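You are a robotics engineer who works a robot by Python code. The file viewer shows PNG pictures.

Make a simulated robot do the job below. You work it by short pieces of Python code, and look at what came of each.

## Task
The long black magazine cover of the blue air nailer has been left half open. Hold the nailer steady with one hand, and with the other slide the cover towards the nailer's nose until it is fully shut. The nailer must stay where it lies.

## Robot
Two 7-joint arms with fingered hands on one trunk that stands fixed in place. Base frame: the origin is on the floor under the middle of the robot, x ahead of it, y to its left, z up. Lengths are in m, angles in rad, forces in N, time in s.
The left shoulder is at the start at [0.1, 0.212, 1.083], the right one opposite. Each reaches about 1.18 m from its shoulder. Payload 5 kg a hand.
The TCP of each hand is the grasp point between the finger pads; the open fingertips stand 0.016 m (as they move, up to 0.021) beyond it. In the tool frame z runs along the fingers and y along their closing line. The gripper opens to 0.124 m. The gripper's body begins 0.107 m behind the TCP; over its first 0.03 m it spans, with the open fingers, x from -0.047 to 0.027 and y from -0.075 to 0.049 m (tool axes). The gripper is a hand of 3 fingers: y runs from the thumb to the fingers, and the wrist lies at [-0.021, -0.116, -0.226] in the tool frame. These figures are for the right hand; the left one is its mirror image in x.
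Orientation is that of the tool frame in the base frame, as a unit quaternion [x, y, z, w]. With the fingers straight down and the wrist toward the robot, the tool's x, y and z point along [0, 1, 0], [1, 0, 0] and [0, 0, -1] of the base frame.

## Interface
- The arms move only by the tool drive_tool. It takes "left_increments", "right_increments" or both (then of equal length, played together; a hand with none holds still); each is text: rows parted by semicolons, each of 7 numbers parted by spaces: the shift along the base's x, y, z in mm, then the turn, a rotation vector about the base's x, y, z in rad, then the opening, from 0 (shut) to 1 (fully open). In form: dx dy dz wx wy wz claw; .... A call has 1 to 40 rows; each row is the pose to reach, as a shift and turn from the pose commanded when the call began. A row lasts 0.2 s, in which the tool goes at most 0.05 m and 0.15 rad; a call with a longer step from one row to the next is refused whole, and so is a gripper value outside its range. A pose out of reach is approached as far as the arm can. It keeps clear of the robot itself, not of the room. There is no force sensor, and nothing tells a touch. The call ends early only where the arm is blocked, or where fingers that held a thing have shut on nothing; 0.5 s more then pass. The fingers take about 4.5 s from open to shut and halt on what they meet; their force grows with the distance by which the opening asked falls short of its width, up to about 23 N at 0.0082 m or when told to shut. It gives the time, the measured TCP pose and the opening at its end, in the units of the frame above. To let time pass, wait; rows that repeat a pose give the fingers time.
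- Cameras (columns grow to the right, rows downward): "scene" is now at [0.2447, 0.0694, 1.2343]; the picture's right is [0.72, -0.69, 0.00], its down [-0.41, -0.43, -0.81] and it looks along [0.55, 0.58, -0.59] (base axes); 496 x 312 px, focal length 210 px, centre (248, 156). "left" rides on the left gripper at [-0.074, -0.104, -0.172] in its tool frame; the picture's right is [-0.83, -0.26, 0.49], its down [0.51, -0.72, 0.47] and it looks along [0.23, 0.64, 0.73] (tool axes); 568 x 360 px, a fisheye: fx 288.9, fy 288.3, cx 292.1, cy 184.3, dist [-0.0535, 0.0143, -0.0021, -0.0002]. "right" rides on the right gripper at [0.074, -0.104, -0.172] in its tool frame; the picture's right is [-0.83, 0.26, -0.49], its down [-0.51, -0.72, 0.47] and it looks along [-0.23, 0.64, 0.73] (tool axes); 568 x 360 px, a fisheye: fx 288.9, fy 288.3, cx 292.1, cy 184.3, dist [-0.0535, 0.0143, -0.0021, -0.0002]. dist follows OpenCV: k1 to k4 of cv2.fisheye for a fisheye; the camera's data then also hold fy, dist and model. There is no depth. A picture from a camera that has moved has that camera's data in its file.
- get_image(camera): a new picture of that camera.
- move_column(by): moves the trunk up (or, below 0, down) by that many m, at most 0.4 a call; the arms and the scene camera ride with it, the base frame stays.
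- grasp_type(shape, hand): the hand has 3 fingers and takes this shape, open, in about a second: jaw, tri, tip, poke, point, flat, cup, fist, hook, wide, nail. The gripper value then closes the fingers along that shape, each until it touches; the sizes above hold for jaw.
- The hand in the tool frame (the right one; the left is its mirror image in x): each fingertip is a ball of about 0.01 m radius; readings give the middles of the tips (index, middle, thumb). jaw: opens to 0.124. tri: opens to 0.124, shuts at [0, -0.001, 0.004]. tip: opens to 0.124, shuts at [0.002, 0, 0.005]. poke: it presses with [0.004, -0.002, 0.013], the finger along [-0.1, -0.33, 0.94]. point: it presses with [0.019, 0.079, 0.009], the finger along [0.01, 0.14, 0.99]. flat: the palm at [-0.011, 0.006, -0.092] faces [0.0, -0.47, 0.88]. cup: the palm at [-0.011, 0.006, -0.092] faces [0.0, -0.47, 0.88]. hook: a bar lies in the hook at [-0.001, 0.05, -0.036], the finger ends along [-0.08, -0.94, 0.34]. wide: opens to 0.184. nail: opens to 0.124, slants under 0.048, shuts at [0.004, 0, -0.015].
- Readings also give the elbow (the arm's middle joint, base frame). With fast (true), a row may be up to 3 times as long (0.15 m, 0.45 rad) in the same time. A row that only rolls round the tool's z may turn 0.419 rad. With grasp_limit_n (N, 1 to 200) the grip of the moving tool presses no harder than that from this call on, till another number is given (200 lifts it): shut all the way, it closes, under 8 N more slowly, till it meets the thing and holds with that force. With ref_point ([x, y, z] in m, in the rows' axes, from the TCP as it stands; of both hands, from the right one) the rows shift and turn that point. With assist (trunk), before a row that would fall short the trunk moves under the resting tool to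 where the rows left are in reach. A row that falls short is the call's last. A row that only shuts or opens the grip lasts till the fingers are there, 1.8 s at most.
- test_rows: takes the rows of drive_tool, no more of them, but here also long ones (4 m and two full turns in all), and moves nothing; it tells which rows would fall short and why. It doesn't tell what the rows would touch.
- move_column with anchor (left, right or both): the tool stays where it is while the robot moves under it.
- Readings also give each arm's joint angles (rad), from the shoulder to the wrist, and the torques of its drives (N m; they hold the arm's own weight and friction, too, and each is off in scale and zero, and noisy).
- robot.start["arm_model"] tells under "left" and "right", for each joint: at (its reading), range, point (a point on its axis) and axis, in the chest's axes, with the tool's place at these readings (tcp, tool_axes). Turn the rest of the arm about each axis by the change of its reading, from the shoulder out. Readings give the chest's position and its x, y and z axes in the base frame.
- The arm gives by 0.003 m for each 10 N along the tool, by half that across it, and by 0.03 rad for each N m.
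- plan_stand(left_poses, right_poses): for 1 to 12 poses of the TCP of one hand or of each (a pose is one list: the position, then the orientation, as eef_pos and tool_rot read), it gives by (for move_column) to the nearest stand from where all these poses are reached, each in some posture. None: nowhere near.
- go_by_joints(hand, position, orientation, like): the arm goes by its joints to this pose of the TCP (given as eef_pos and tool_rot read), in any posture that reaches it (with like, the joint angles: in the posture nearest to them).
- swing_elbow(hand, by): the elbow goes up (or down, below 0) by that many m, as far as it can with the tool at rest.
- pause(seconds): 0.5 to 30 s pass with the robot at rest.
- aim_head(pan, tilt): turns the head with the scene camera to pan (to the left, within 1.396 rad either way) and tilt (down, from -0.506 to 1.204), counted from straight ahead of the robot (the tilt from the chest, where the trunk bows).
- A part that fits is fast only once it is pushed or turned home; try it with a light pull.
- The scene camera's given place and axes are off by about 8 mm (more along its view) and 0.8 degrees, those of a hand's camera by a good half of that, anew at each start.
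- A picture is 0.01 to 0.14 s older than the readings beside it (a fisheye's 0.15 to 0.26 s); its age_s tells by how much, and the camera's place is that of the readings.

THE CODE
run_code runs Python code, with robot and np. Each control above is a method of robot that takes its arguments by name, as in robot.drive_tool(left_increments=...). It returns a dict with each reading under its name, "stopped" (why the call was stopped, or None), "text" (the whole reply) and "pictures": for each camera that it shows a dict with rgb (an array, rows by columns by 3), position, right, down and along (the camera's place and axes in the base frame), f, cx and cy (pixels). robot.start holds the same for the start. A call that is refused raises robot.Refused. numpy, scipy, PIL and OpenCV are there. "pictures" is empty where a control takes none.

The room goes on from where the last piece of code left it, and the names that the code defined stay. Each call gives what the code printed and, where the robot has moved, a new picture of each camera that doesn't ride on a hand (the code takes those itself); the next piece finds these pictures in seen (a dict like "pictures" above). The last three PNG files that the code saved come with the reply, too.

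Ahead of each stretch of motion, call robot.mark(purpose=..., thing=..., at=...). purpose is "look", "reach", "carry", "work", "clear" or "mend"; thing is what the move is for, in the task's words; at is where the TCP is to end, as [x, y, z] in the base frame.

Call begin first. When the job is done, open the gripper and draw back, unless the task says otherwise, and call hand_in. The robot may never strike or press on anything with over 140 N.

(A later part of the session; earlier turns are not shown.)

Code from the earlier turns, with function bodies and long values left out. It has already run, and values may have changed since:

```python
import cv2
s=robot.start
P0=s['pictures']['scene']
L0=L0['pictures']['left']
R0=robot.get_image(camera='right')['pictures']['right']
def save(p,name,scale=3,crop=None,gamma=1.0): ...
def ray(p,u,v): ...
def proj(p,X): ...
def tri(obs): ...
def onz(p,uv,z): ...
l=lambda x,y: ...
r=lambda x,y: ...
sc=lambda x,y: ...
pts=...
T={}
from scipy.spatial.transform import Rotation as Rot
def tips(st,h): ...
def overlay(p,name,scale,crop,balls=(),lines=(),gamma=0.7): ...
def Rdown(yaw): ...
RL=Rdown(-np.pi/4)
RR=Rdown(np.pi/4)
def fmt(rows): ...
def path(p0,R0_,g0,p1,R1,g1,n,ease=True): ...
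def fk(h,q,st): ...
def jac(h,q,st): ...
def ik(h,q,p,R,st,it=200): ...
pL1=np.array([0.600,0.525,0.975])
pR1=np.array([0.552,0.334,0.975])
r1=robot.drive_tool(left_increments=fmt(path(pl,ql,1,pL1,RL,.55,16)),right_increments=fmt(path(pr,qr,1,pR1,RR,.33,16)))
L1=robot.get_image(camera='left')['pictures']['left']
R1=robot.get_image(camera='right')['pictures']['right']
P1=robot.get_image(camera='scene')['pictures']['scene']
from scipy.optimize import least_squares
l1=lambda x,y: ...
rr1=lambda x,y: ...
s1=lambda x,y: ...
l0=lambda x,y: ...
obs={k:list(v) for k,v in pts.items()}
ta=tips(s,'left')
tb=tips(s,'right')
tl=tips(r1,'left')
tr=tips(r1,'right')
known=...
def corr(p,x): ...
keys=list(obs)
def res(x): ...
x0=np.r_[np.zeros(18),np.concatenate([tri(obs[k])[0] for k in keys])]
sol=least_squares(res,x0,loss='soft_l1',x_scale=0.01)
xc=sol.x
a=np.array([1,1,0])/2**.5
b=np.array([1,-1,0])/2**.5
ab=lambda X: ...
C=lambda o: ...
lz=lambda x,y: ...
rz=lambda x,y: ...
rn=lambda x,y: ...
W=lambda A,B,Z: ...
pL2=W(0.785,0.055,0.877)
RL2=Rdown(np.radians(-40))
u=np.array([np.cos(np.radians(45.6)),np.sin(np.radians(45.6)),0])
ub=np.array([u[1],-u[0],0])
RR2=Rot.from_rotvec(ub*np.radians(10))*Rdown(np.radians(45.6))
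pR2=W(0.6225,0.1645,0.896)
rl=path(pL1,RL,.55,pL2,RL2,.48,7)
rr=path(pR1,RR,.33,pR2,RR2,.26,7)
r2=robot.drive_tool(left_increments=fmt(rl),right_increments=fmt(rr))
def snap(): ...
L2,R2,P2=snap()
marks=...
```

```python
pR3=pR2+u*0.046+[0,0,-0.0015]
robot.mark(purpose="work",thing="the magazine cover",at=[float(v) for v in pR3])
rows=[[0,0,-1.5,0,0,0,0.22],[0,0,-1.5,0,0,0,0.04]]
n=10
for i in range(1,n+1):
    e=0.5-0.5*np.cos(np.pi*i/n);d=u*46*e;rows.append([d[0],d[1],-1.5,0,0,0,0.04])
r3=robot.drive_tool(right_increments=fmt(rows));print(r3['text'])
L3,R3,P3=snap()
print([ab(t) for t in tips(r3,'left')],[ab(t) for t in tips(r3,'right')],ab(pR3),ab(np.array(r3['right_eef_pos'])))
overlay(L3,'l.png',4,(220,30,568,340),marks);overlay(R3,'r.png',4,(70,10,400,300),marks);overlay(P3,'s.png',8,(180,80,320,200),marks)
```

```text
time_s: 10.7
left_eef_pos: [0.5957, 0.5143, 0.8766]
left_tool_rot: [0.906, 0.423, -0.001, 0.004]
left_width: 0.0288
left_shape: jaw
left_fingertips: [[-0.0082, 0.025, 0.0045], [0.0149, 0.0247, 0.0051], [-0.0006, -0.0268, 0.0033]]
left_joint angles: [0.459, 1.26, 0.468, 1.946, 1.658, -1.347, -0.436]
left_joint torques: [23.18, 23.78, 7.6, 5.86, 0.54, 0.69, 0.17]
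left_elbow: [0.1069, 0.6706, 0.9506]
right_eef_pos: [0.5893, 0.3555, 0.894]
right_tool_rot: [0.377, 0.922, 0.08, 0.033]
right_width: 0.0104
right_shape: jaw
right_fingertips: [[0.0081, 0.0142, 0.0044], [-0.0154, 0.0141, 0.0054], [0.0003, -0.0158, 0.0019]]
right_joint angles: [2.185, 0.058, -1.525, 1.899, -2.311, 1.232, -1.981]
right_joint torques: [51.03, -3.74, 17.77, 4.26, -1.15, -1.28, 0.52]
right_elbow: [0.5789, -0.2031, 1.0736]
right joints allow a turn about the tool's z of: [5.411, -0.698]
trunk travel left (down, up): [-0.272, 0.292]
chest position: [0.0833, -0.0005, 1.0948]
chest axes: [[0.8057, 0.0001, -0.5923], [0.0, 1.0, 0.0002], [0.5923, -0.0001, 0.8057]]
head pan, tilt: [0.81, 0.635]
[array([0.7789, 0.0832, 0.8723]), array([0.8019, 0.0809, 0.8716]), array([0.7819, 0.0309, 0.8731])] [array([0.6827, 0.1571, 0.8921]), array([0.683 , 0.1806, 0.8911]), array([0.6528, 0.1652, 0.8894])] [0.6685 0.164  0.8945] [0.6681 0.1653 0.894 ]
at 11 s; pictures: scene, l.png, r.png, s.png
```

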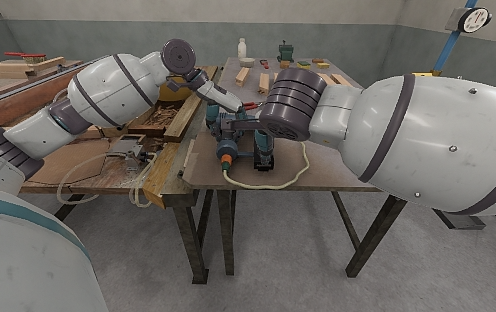

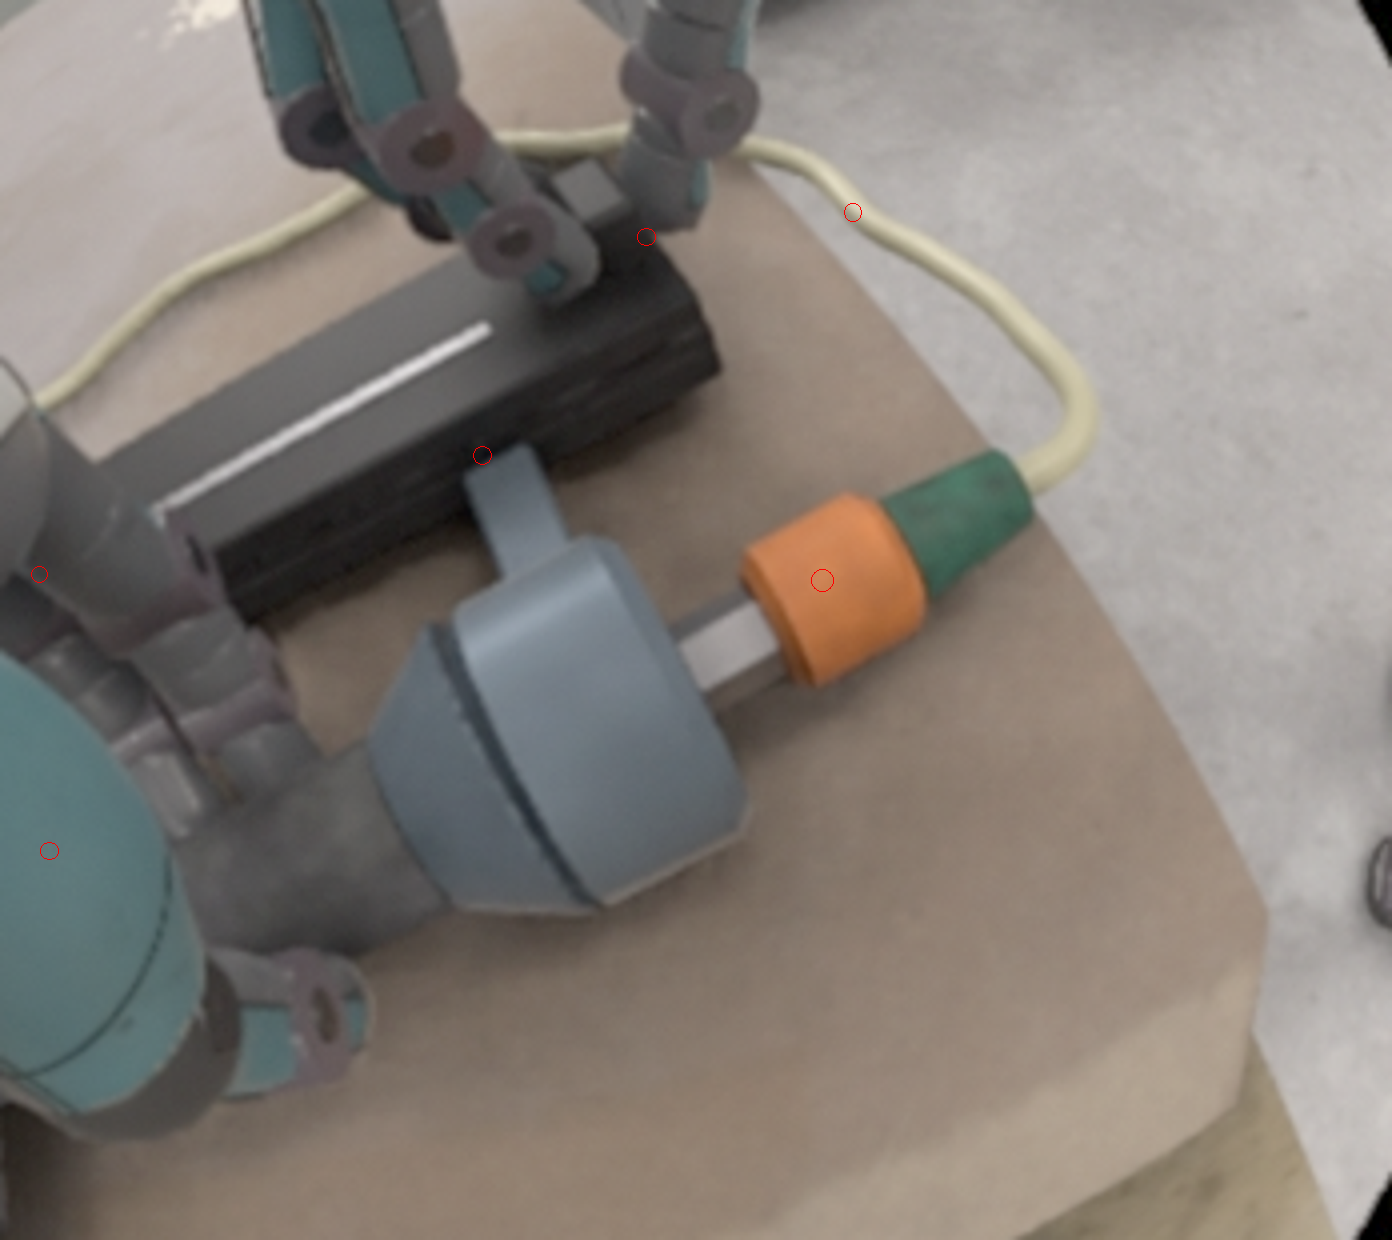

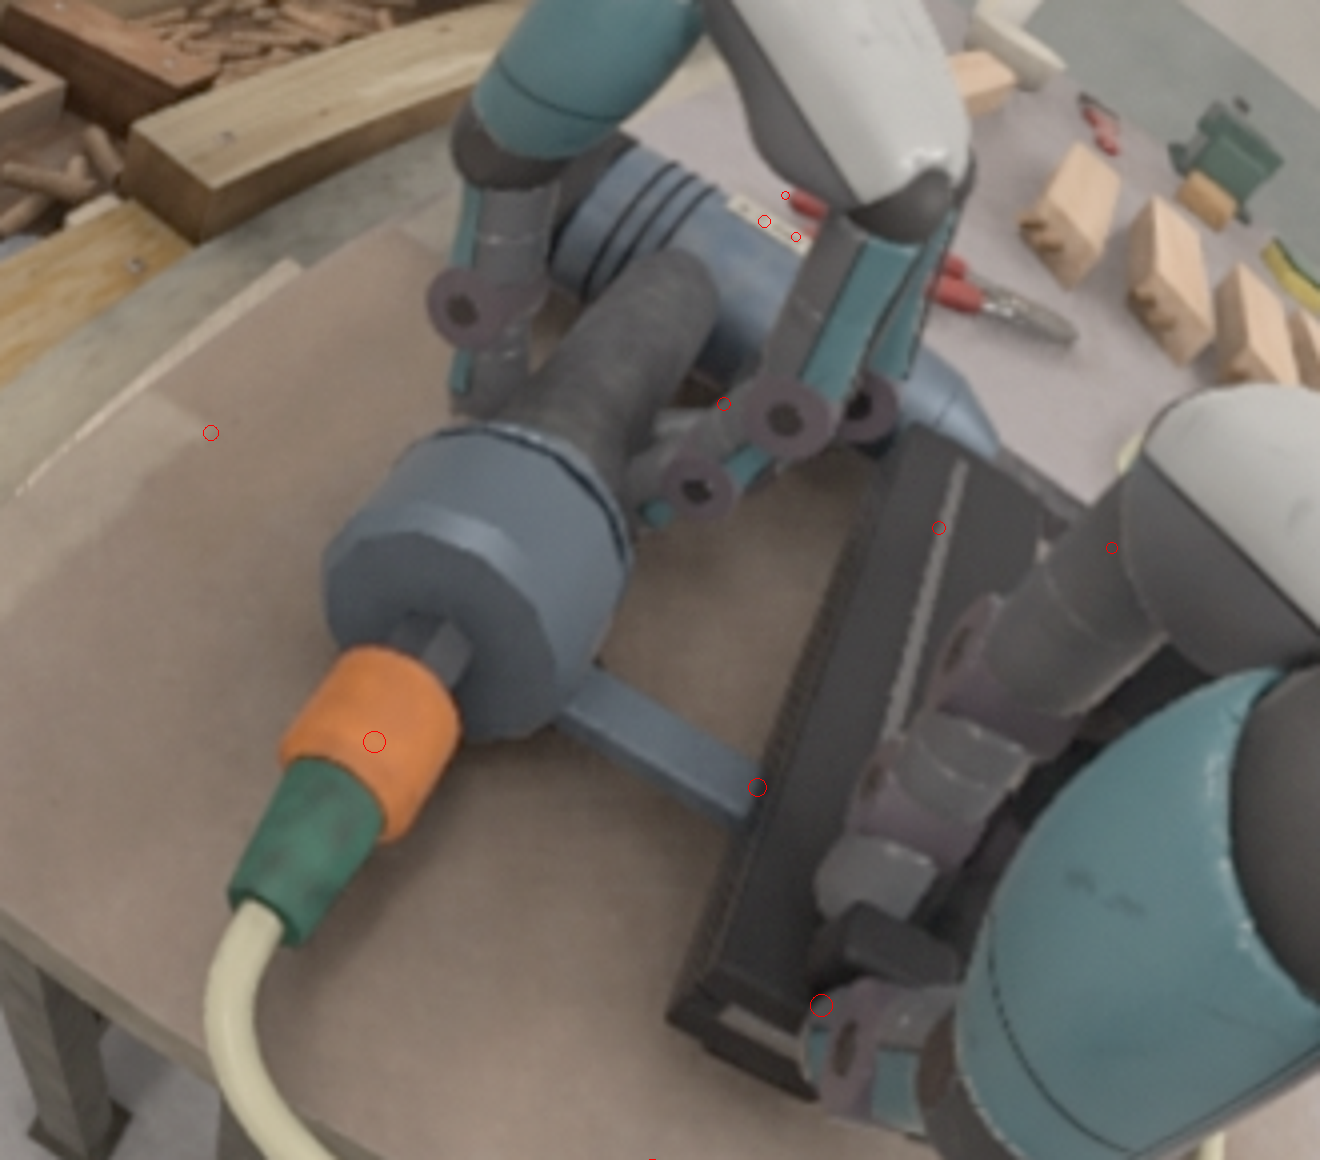

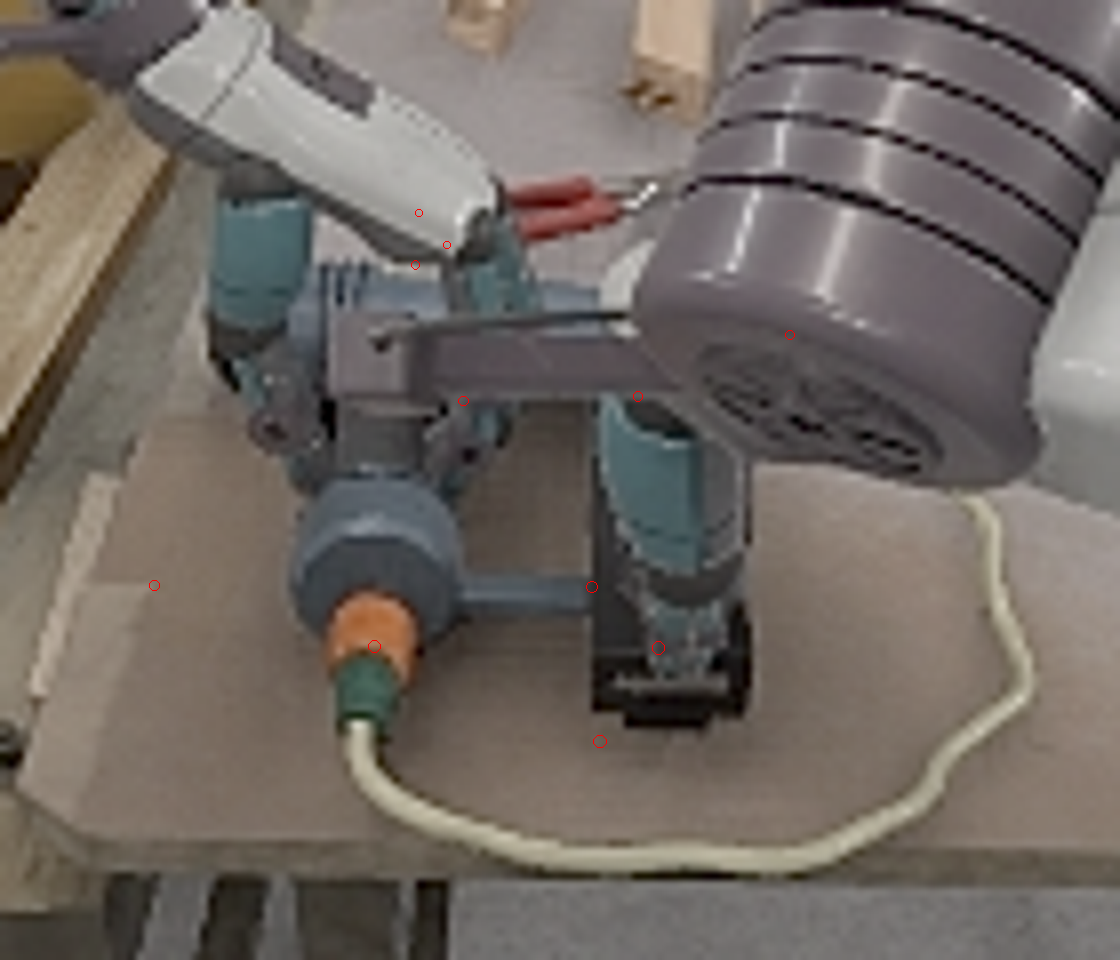

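```python
save(L2,'a.png',14,(320,80,415,165),.5);save(L3,'b.png',14,(320,80,415,165),.5);save(R3,'c.png',14,(225,225,315,295),.5)
def stripe_end(p,uv): return ab(onz(p,uv,.8813))
print(stripe_end(L2,(220+651/4-.5,60+119/4-.5)),stripe_end(L3,(220+490/4-.5,30+327/4-.5)))
for st in(r1,r2,r3):
    for h in('left','right'):
        J=jac(h,st[h+'_joint angles'],st)[0];print(h,J[:3].T@u,st[h+'_joint torques'])
```

```text
[0.659  0.1581 0.8813] [0.7014 0.156  0.8813]
left [ 0.0771  0.0711  0.0966 -0.3953 -0.2242  0.1179 -0.0434] [25.66, 24.36, 7.35, 2.01, 0.61, 0.95, 0.18]
right [ 0.0766  0.0647  0.0748 -0.3695 -0.1984 -0.0966  0.0175] [50.43, 1.43, 17.56, 0.58, -0.95, -0.9, 0.43]
left [ 0.1449  0.1211  0.1882 -0.3897 -0.2229  0.1216 -0.0417] [22.06, 23.21, 7.38, 5.87, 0.34, 0.33, 0.13]
right [ 0.1311  0.0443  0.1485 -0.3938 -0.1824 -0.0559  0.0145] [49.9, -1.97, 16.85, 2.65, -1.07, -0.77, 0.5]
left [ 0.1446  0.1208  0.1881 -0.3895 -0.2228  0.1218 -0.0417] [23.18, 23.78, 7.6, 5.86, 0.54, 0.69, 0.17]
right [ 0.1318  0.0446  0.1429 -0.376  -0.1755 -0.0668  0.0146] [51.03, -3.74, 17.77, 4.26, -1.15, -1.28, 0.52]
at 11 s; pictures: a.png, b.png, c.png
```

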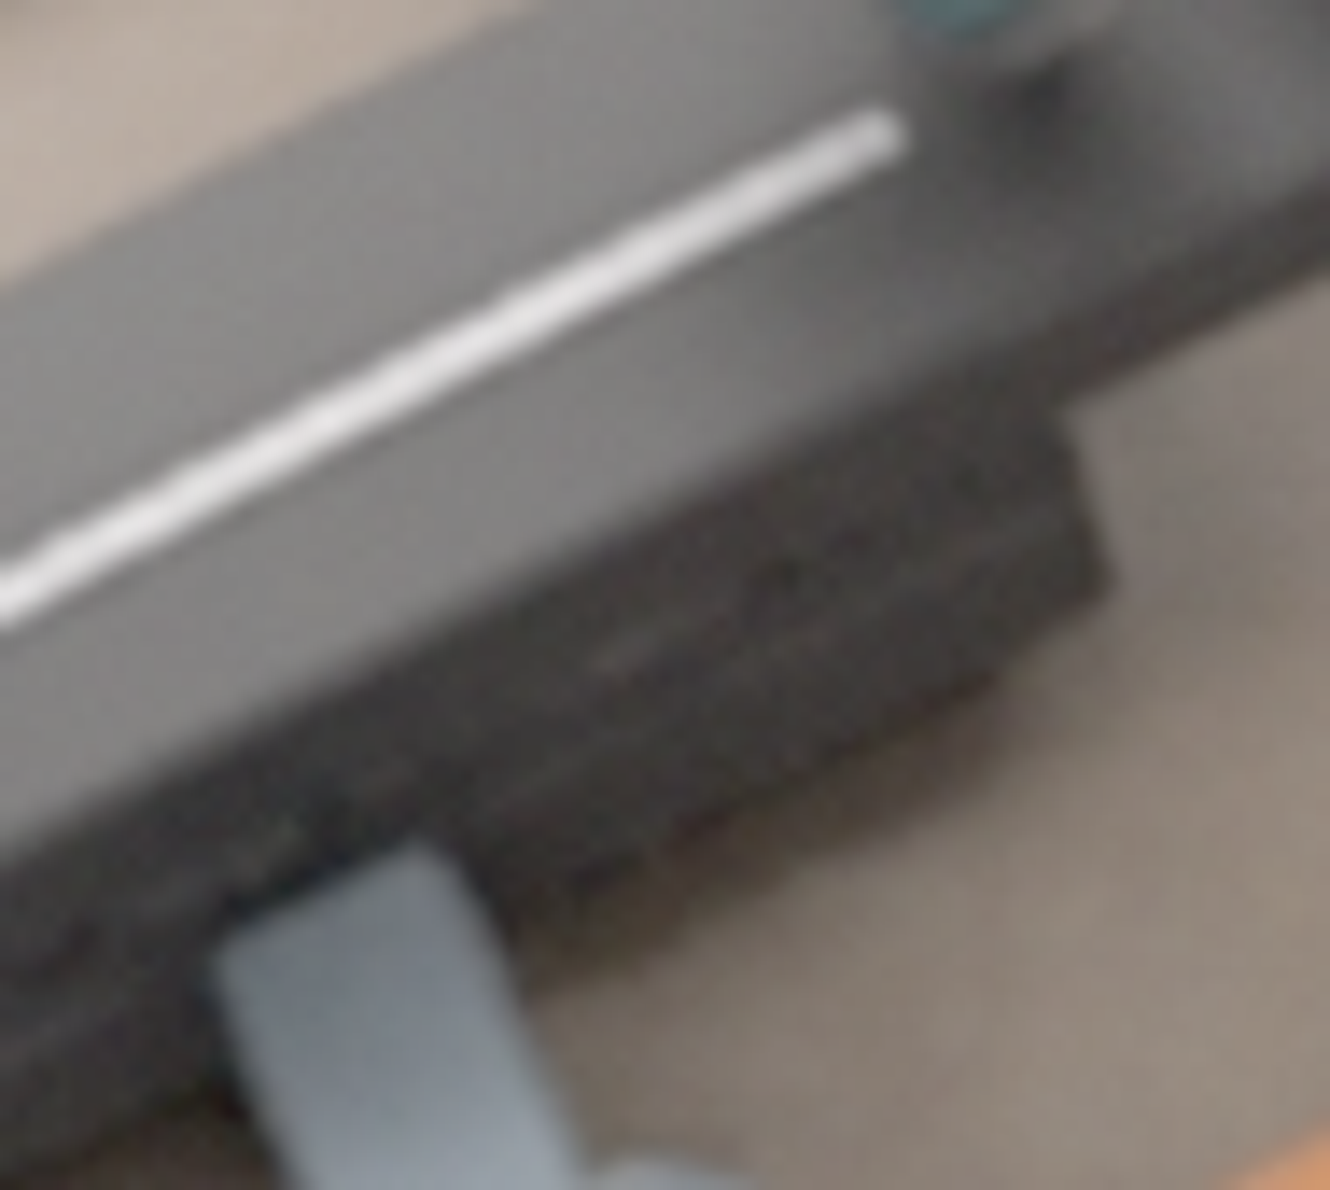

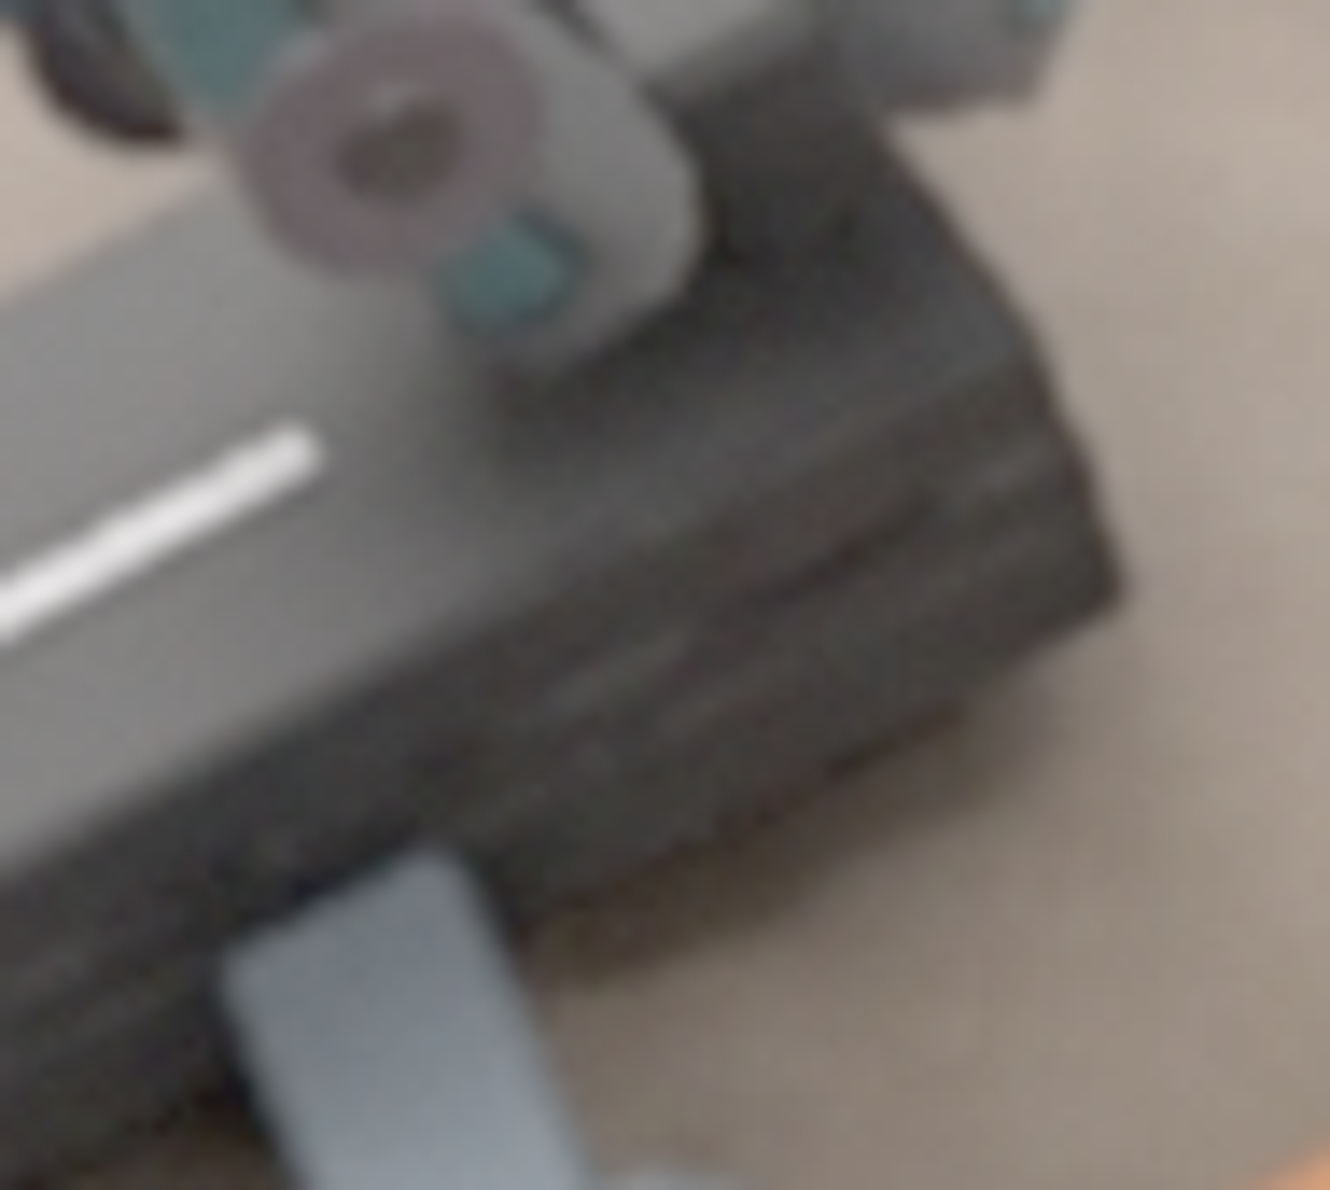

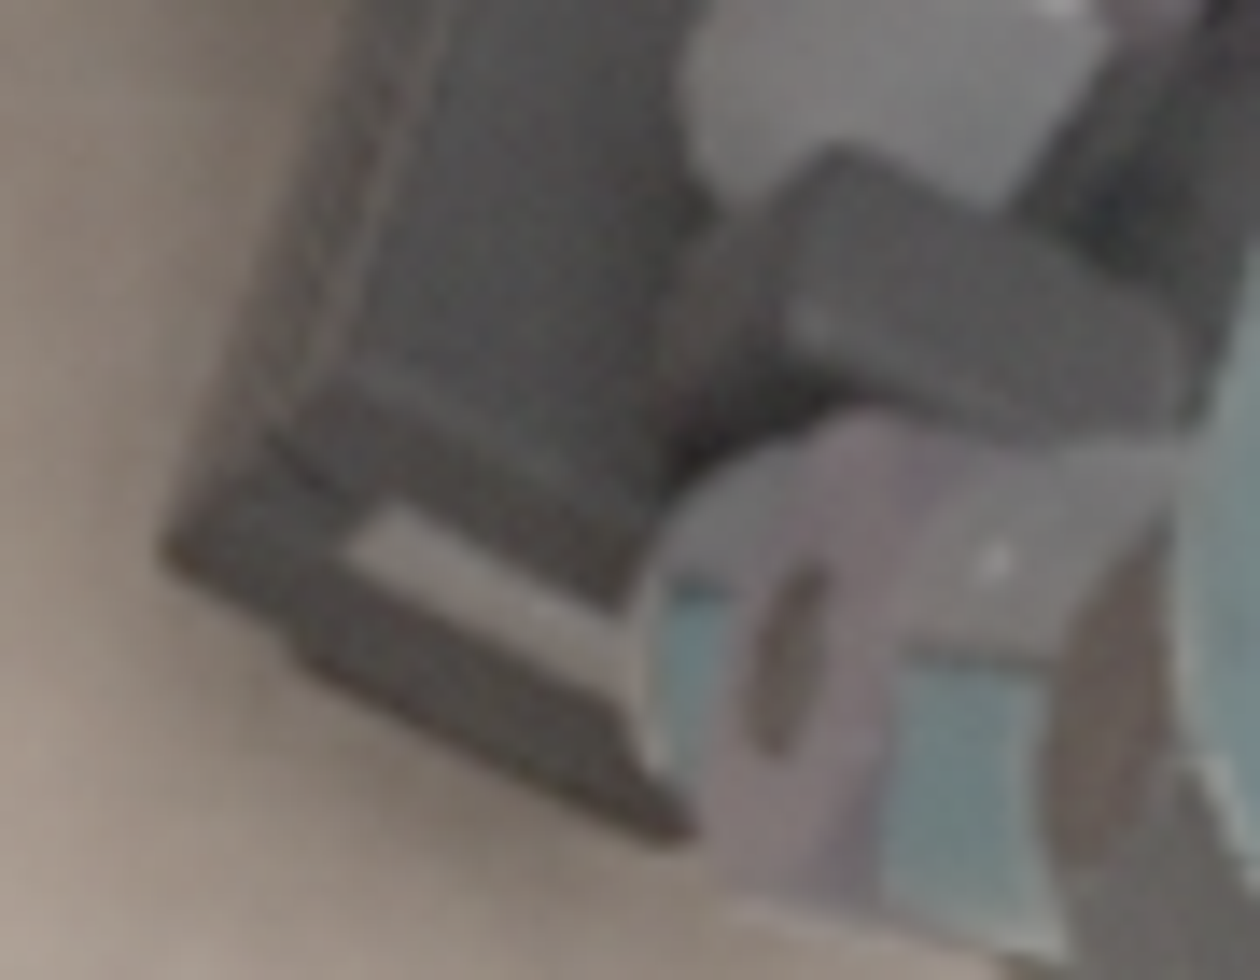

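```python
pR4=pR3+u*0.004
robot.mark(purpose="work",thing="the magazine cover",at=[float(v) for v in pR4])
rows=[list(u*d)+[0,0,0,0.04] for d in(2,4)]
r4=robot.drive_tool(right_increments=fmt(rows));print(r4['text'])
L4,R4,P4=snap()
print([ab(t) for t in tips(r4,'left')],[ab(t) for t in tips(r4,'right')],ab(pR4),ab(np.array(r4['right_eef_pos'])))
save(L4,'b.png',14,(320,80,415,165),.5);save(R4,'c.png',14,(225,225,315,295),.5);overlay(R4,'r.png',4,(70,10,400,300),marks)
def track(A,B,uvs,w=15):
    g=lambda p:cv2.cvtColor(np.asarray(p['rgb']).astype(np.uint8),cv2.COLOR_RGB2GRAY)
    q,_,_=cv2.calcOpticalFlowPyrLK(g(A),g(B),np.float32(uvs).reshape(-1,1,2),None,winSize=(w,w),maxLevel=1);return q.reshape(-1,2)
uvs=np.array([(342,111.5),(350.5,140.5),(336,148.5),(399.5,122)]);q=track(L3,L4,uvs)
for p0_,p1_,z in zip(uvs,q,(.881,.865,.865,.854)): print(p1_-p0_,ab(onz(L4,p1_,z))-ab(onz(L3,p0_,z)))
```

```text
time_s: 11.4
left_eef_pos: [0.5954, 0.516, 0.8754]
left_tool_rot: [0.906, 0.423, 0.0, 0.003]
left_width: 0.0289
left_shape: jaw
left_fingertips: [[-0.0083, 0.0229, 0.0047], [0.0149, 0.0234, 0.0055], [-0.0006, -0.0268, 0.0033]]
left_joint angles: [0.459, 1.26, 0.468, 1.944, 1.658, -1.347, -0.436]
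left_joint torques: [22.98, 23.46, 7.76, 8.48, 1.11, 0.61, 0.5]
left_elbow: [0.1069, 0.6706, 0.9506]
right_eef_pos: [0.5903, 0.3571, 0.8947]
right_tool_rot: [0.377, 0.922, 0.08, 0.032]
right_width: 0.0104
right_shape: jaw
right_fingertips: [[0.0077, 0.0134, 0.0052], [-0.0162, 0.0134, 0.0037], [-0.0002, -0.0175, 0.0033]]
right_joint angles: [2.187, 0.052, -1.525, 1.888, -2.306, 1.229, -1.986]
right_joint torques: [52.67, -5.02, 18.83, 1.37, -1.62, -2.22, 0.59]
right_elbow: [0.5767, -0.2016, 1.0771]
right joints allow a turn about the tool's z of: [5.411, -0.698]
trunk travel left (down, up): [-0.272, 0.292]
chest position: [0.0831, -0.0005, 1.0948]
chest axes: [[0.8059, 0.0001, -0.5921], [0.0, 1.0, 0.0001], [0.5921, -0.0001, 0.8059]]
head pan, tilt: [0.81, 0.635]
[array([0.7796, 0.0797, 0.8708]), array([0.8028, 0.0782, 0.87  ]), array([0.7829, 0.0295, 0.872 ])] [array([0.6839, 0.1571, 0.8919]), array([0.6839, 0.181 , 0.8933]), array([0.6532, 0.1652, 0.8884])] [0.6725 0.164  0.8945] [0.6699 0.1649 0.8947]
[-0.1306  0.1399] [ 0.0019 -0.0012  0.    ]
[-0.2363  0.0725] [ 0.0019 -0.0009  0.    ]
[-0.4915  0.2816] [ 0.0021 -0.001   0.    ]
[-0.6258  0.1327] [ 0.0025 -0.0006  0.    ]
at 11 s; pictures: scene, b.png, c.png, r.png
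```

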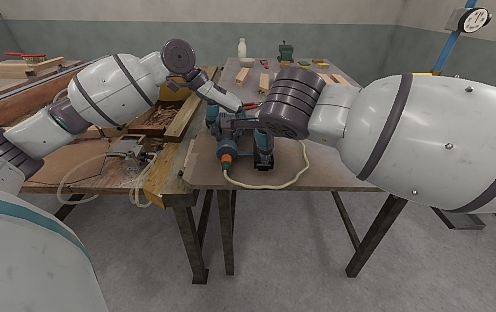

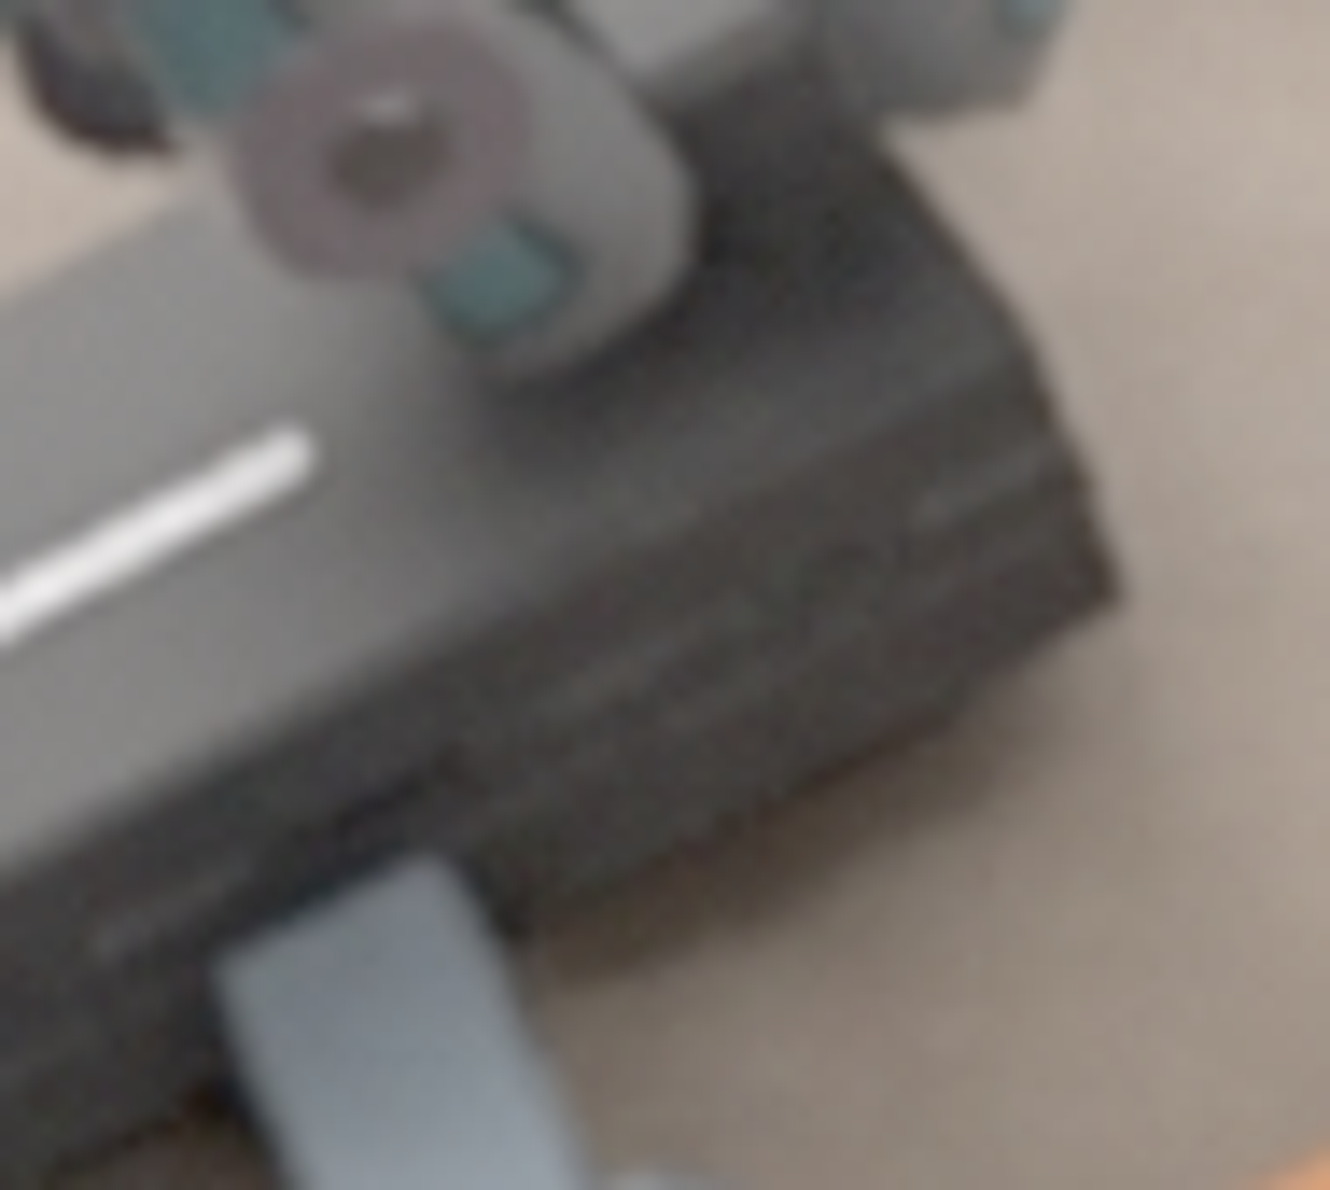

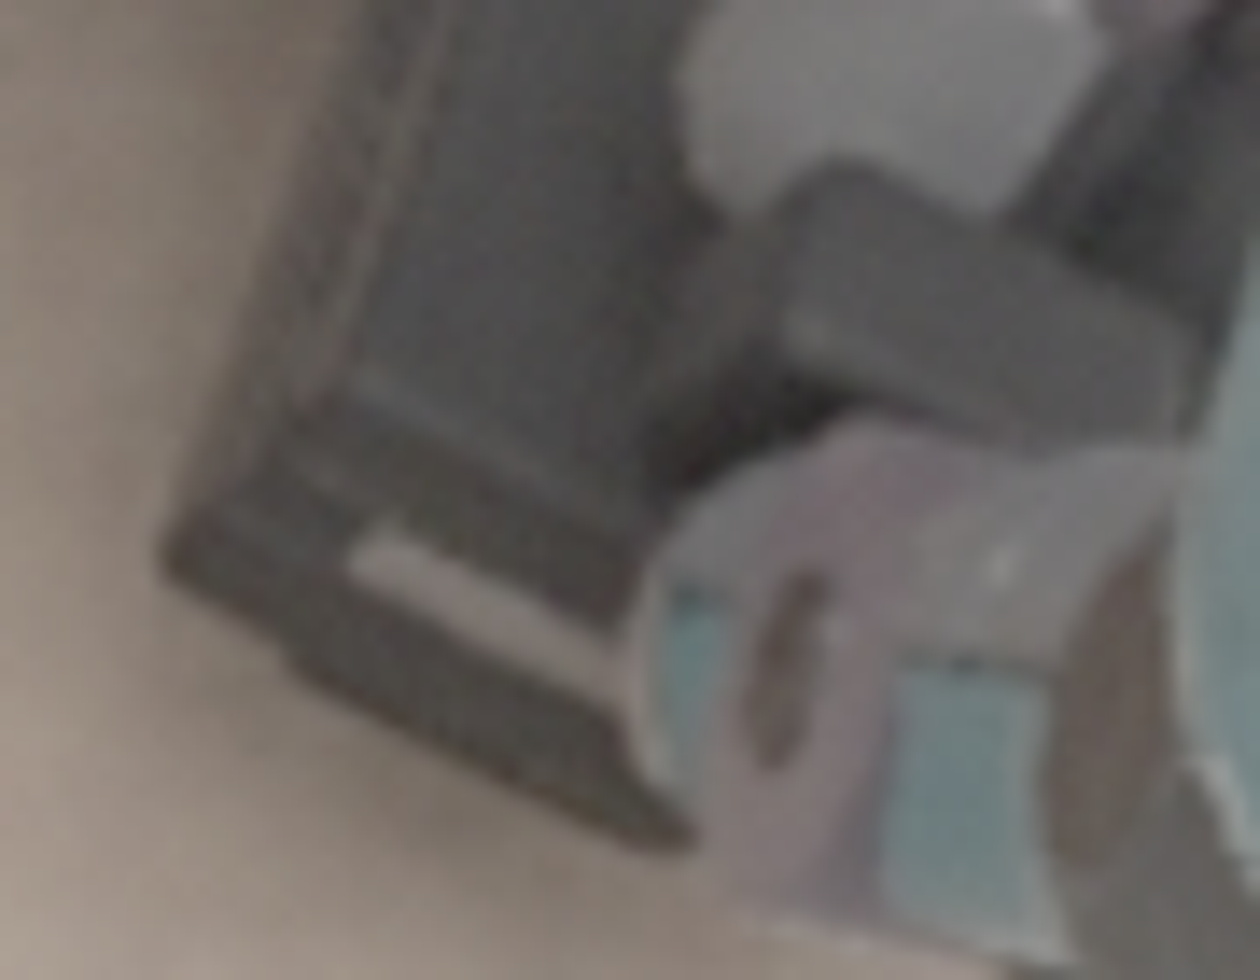

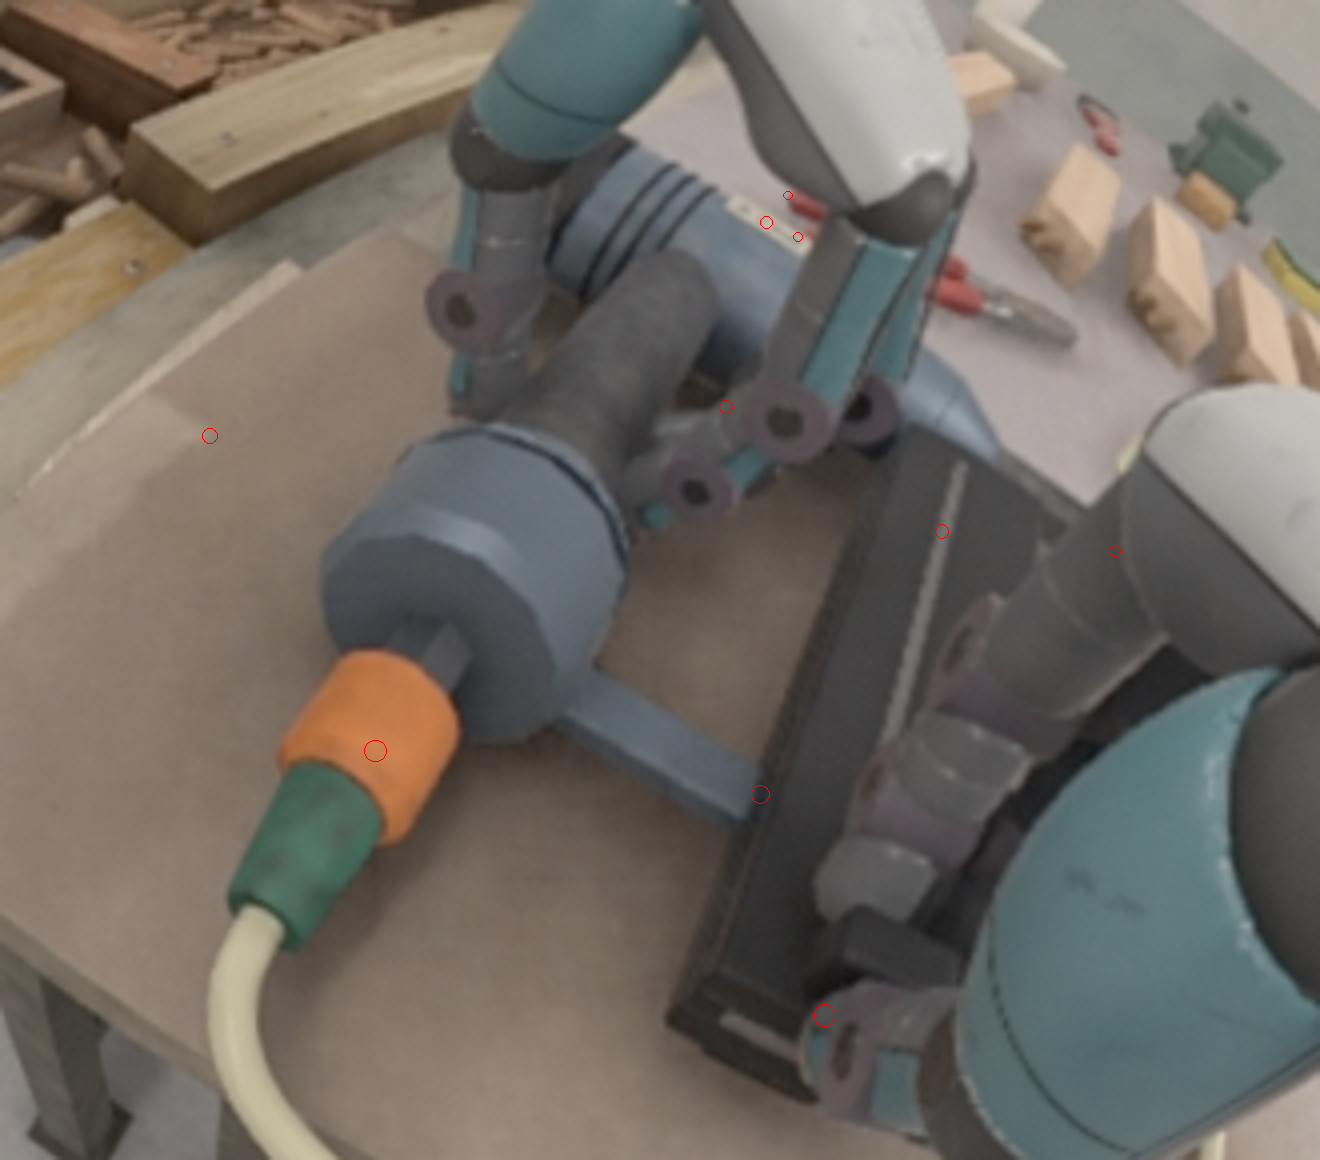

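```python
dR=b*0.07+np.array([0,0,0.135]);dL=-b*0.04+np.array([0,0,0.145])
robot.mark(purpose="clear",thing="the nailer and its magazine cover",at=[float(v) for v in pR4+dR])
rl=[[0]*6+[0.0],[0]*6+[0.44]];rr=[[0]*6+[0.16],[0]*6+[0.36]]
n=14
for i in range(1,n+1):
    t=i/n;e=0.5-0.5*np.cos(np.pi*t)
    rl.append([dL[0]*1000*e**3,dL[1]*1000*e**3,dL[2]*1000*e,0,0,0,min(1,0.44+0.56*max(0,i-3)/(n-3))])
    rr.append([dR[0]*1000*e**2,dR[1]*1000*e**2,dR[2]*1000*e,0,0,0,min(1,0.36+0.64*t)])
r5=robot.drive_tool(left_increments=fmt(rl),right_increments=fmt(rr));print(r5['text'])
L5,R5,P5=snap()
overlay(L5,'l.png',4,(200,60,520,320),marks);overlay(R5,'r.png',5,(90,70,330,350),marks);overlay(P5,'s.png',8,(180,80,320,200),marks)
```

```text
time_s: 16.9
left_eef_pos: [0.5668, 0.5446, 1.0195]
left_tool_rot: [0.906, 0.423, -0.002, 0.003]
left_width: 0.1164
left_shape: jaw
left_fingertips: [[-0.0086, 0.068, 0.0046], [0.0162, 0.0685, 0.005], [0.0001, -0.0698, 0.0028]]
left_joint angles: [0.569, 1.365, 0.618, 1.883, 1.808, -1.562, -0.386]
left_joint torques: [21.83, 25.58, 6.47, 3.6, 0.56, 1.1, 0.2]
left_elbow: [0.1243, 0.6831, 1.0053]
right_eef_pos: [0.6419, 0.3105, 1.0326]
right_tool_rot: [0.376, 0.922, 0.082, 0.034]
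right_width: 0.113
right_shape: jaw
right_fingertips: [[0.0091, 0.0688, 0.0051], [-0.0163, 0.067, 0.0051], [-0.0003, -0.0685, 0.003]]
right_joint angles: [2.327, 0.152, -1.372, 1.834, -2.054, 1.246, -2.175]
right_joint torques: [54.33, -0.29, 17.5, -0.26, -0.89, -0.97, 0.48]
right_elbow: [0.5757, -0.2479, 1.15]
left joints allow a turn about the tool's z of: [2.618, -3.665]
right joints allow a turn about the tool's z of: [5.585, -0.524]
trunk travel left (down, up): [-0.272, 0.292]
chest position: [0.0832, -0.0002, 1.0948]
chest axes: [[0.8058, -0.0001, -0.5922], [0.0, 1.0, -0.0001], [0.5922, 0.0001, 0.8058]]
head pan, tilt: [0.81, 0.635]
at 17 s; pictures: scene, l.png, r.png, s.png
```

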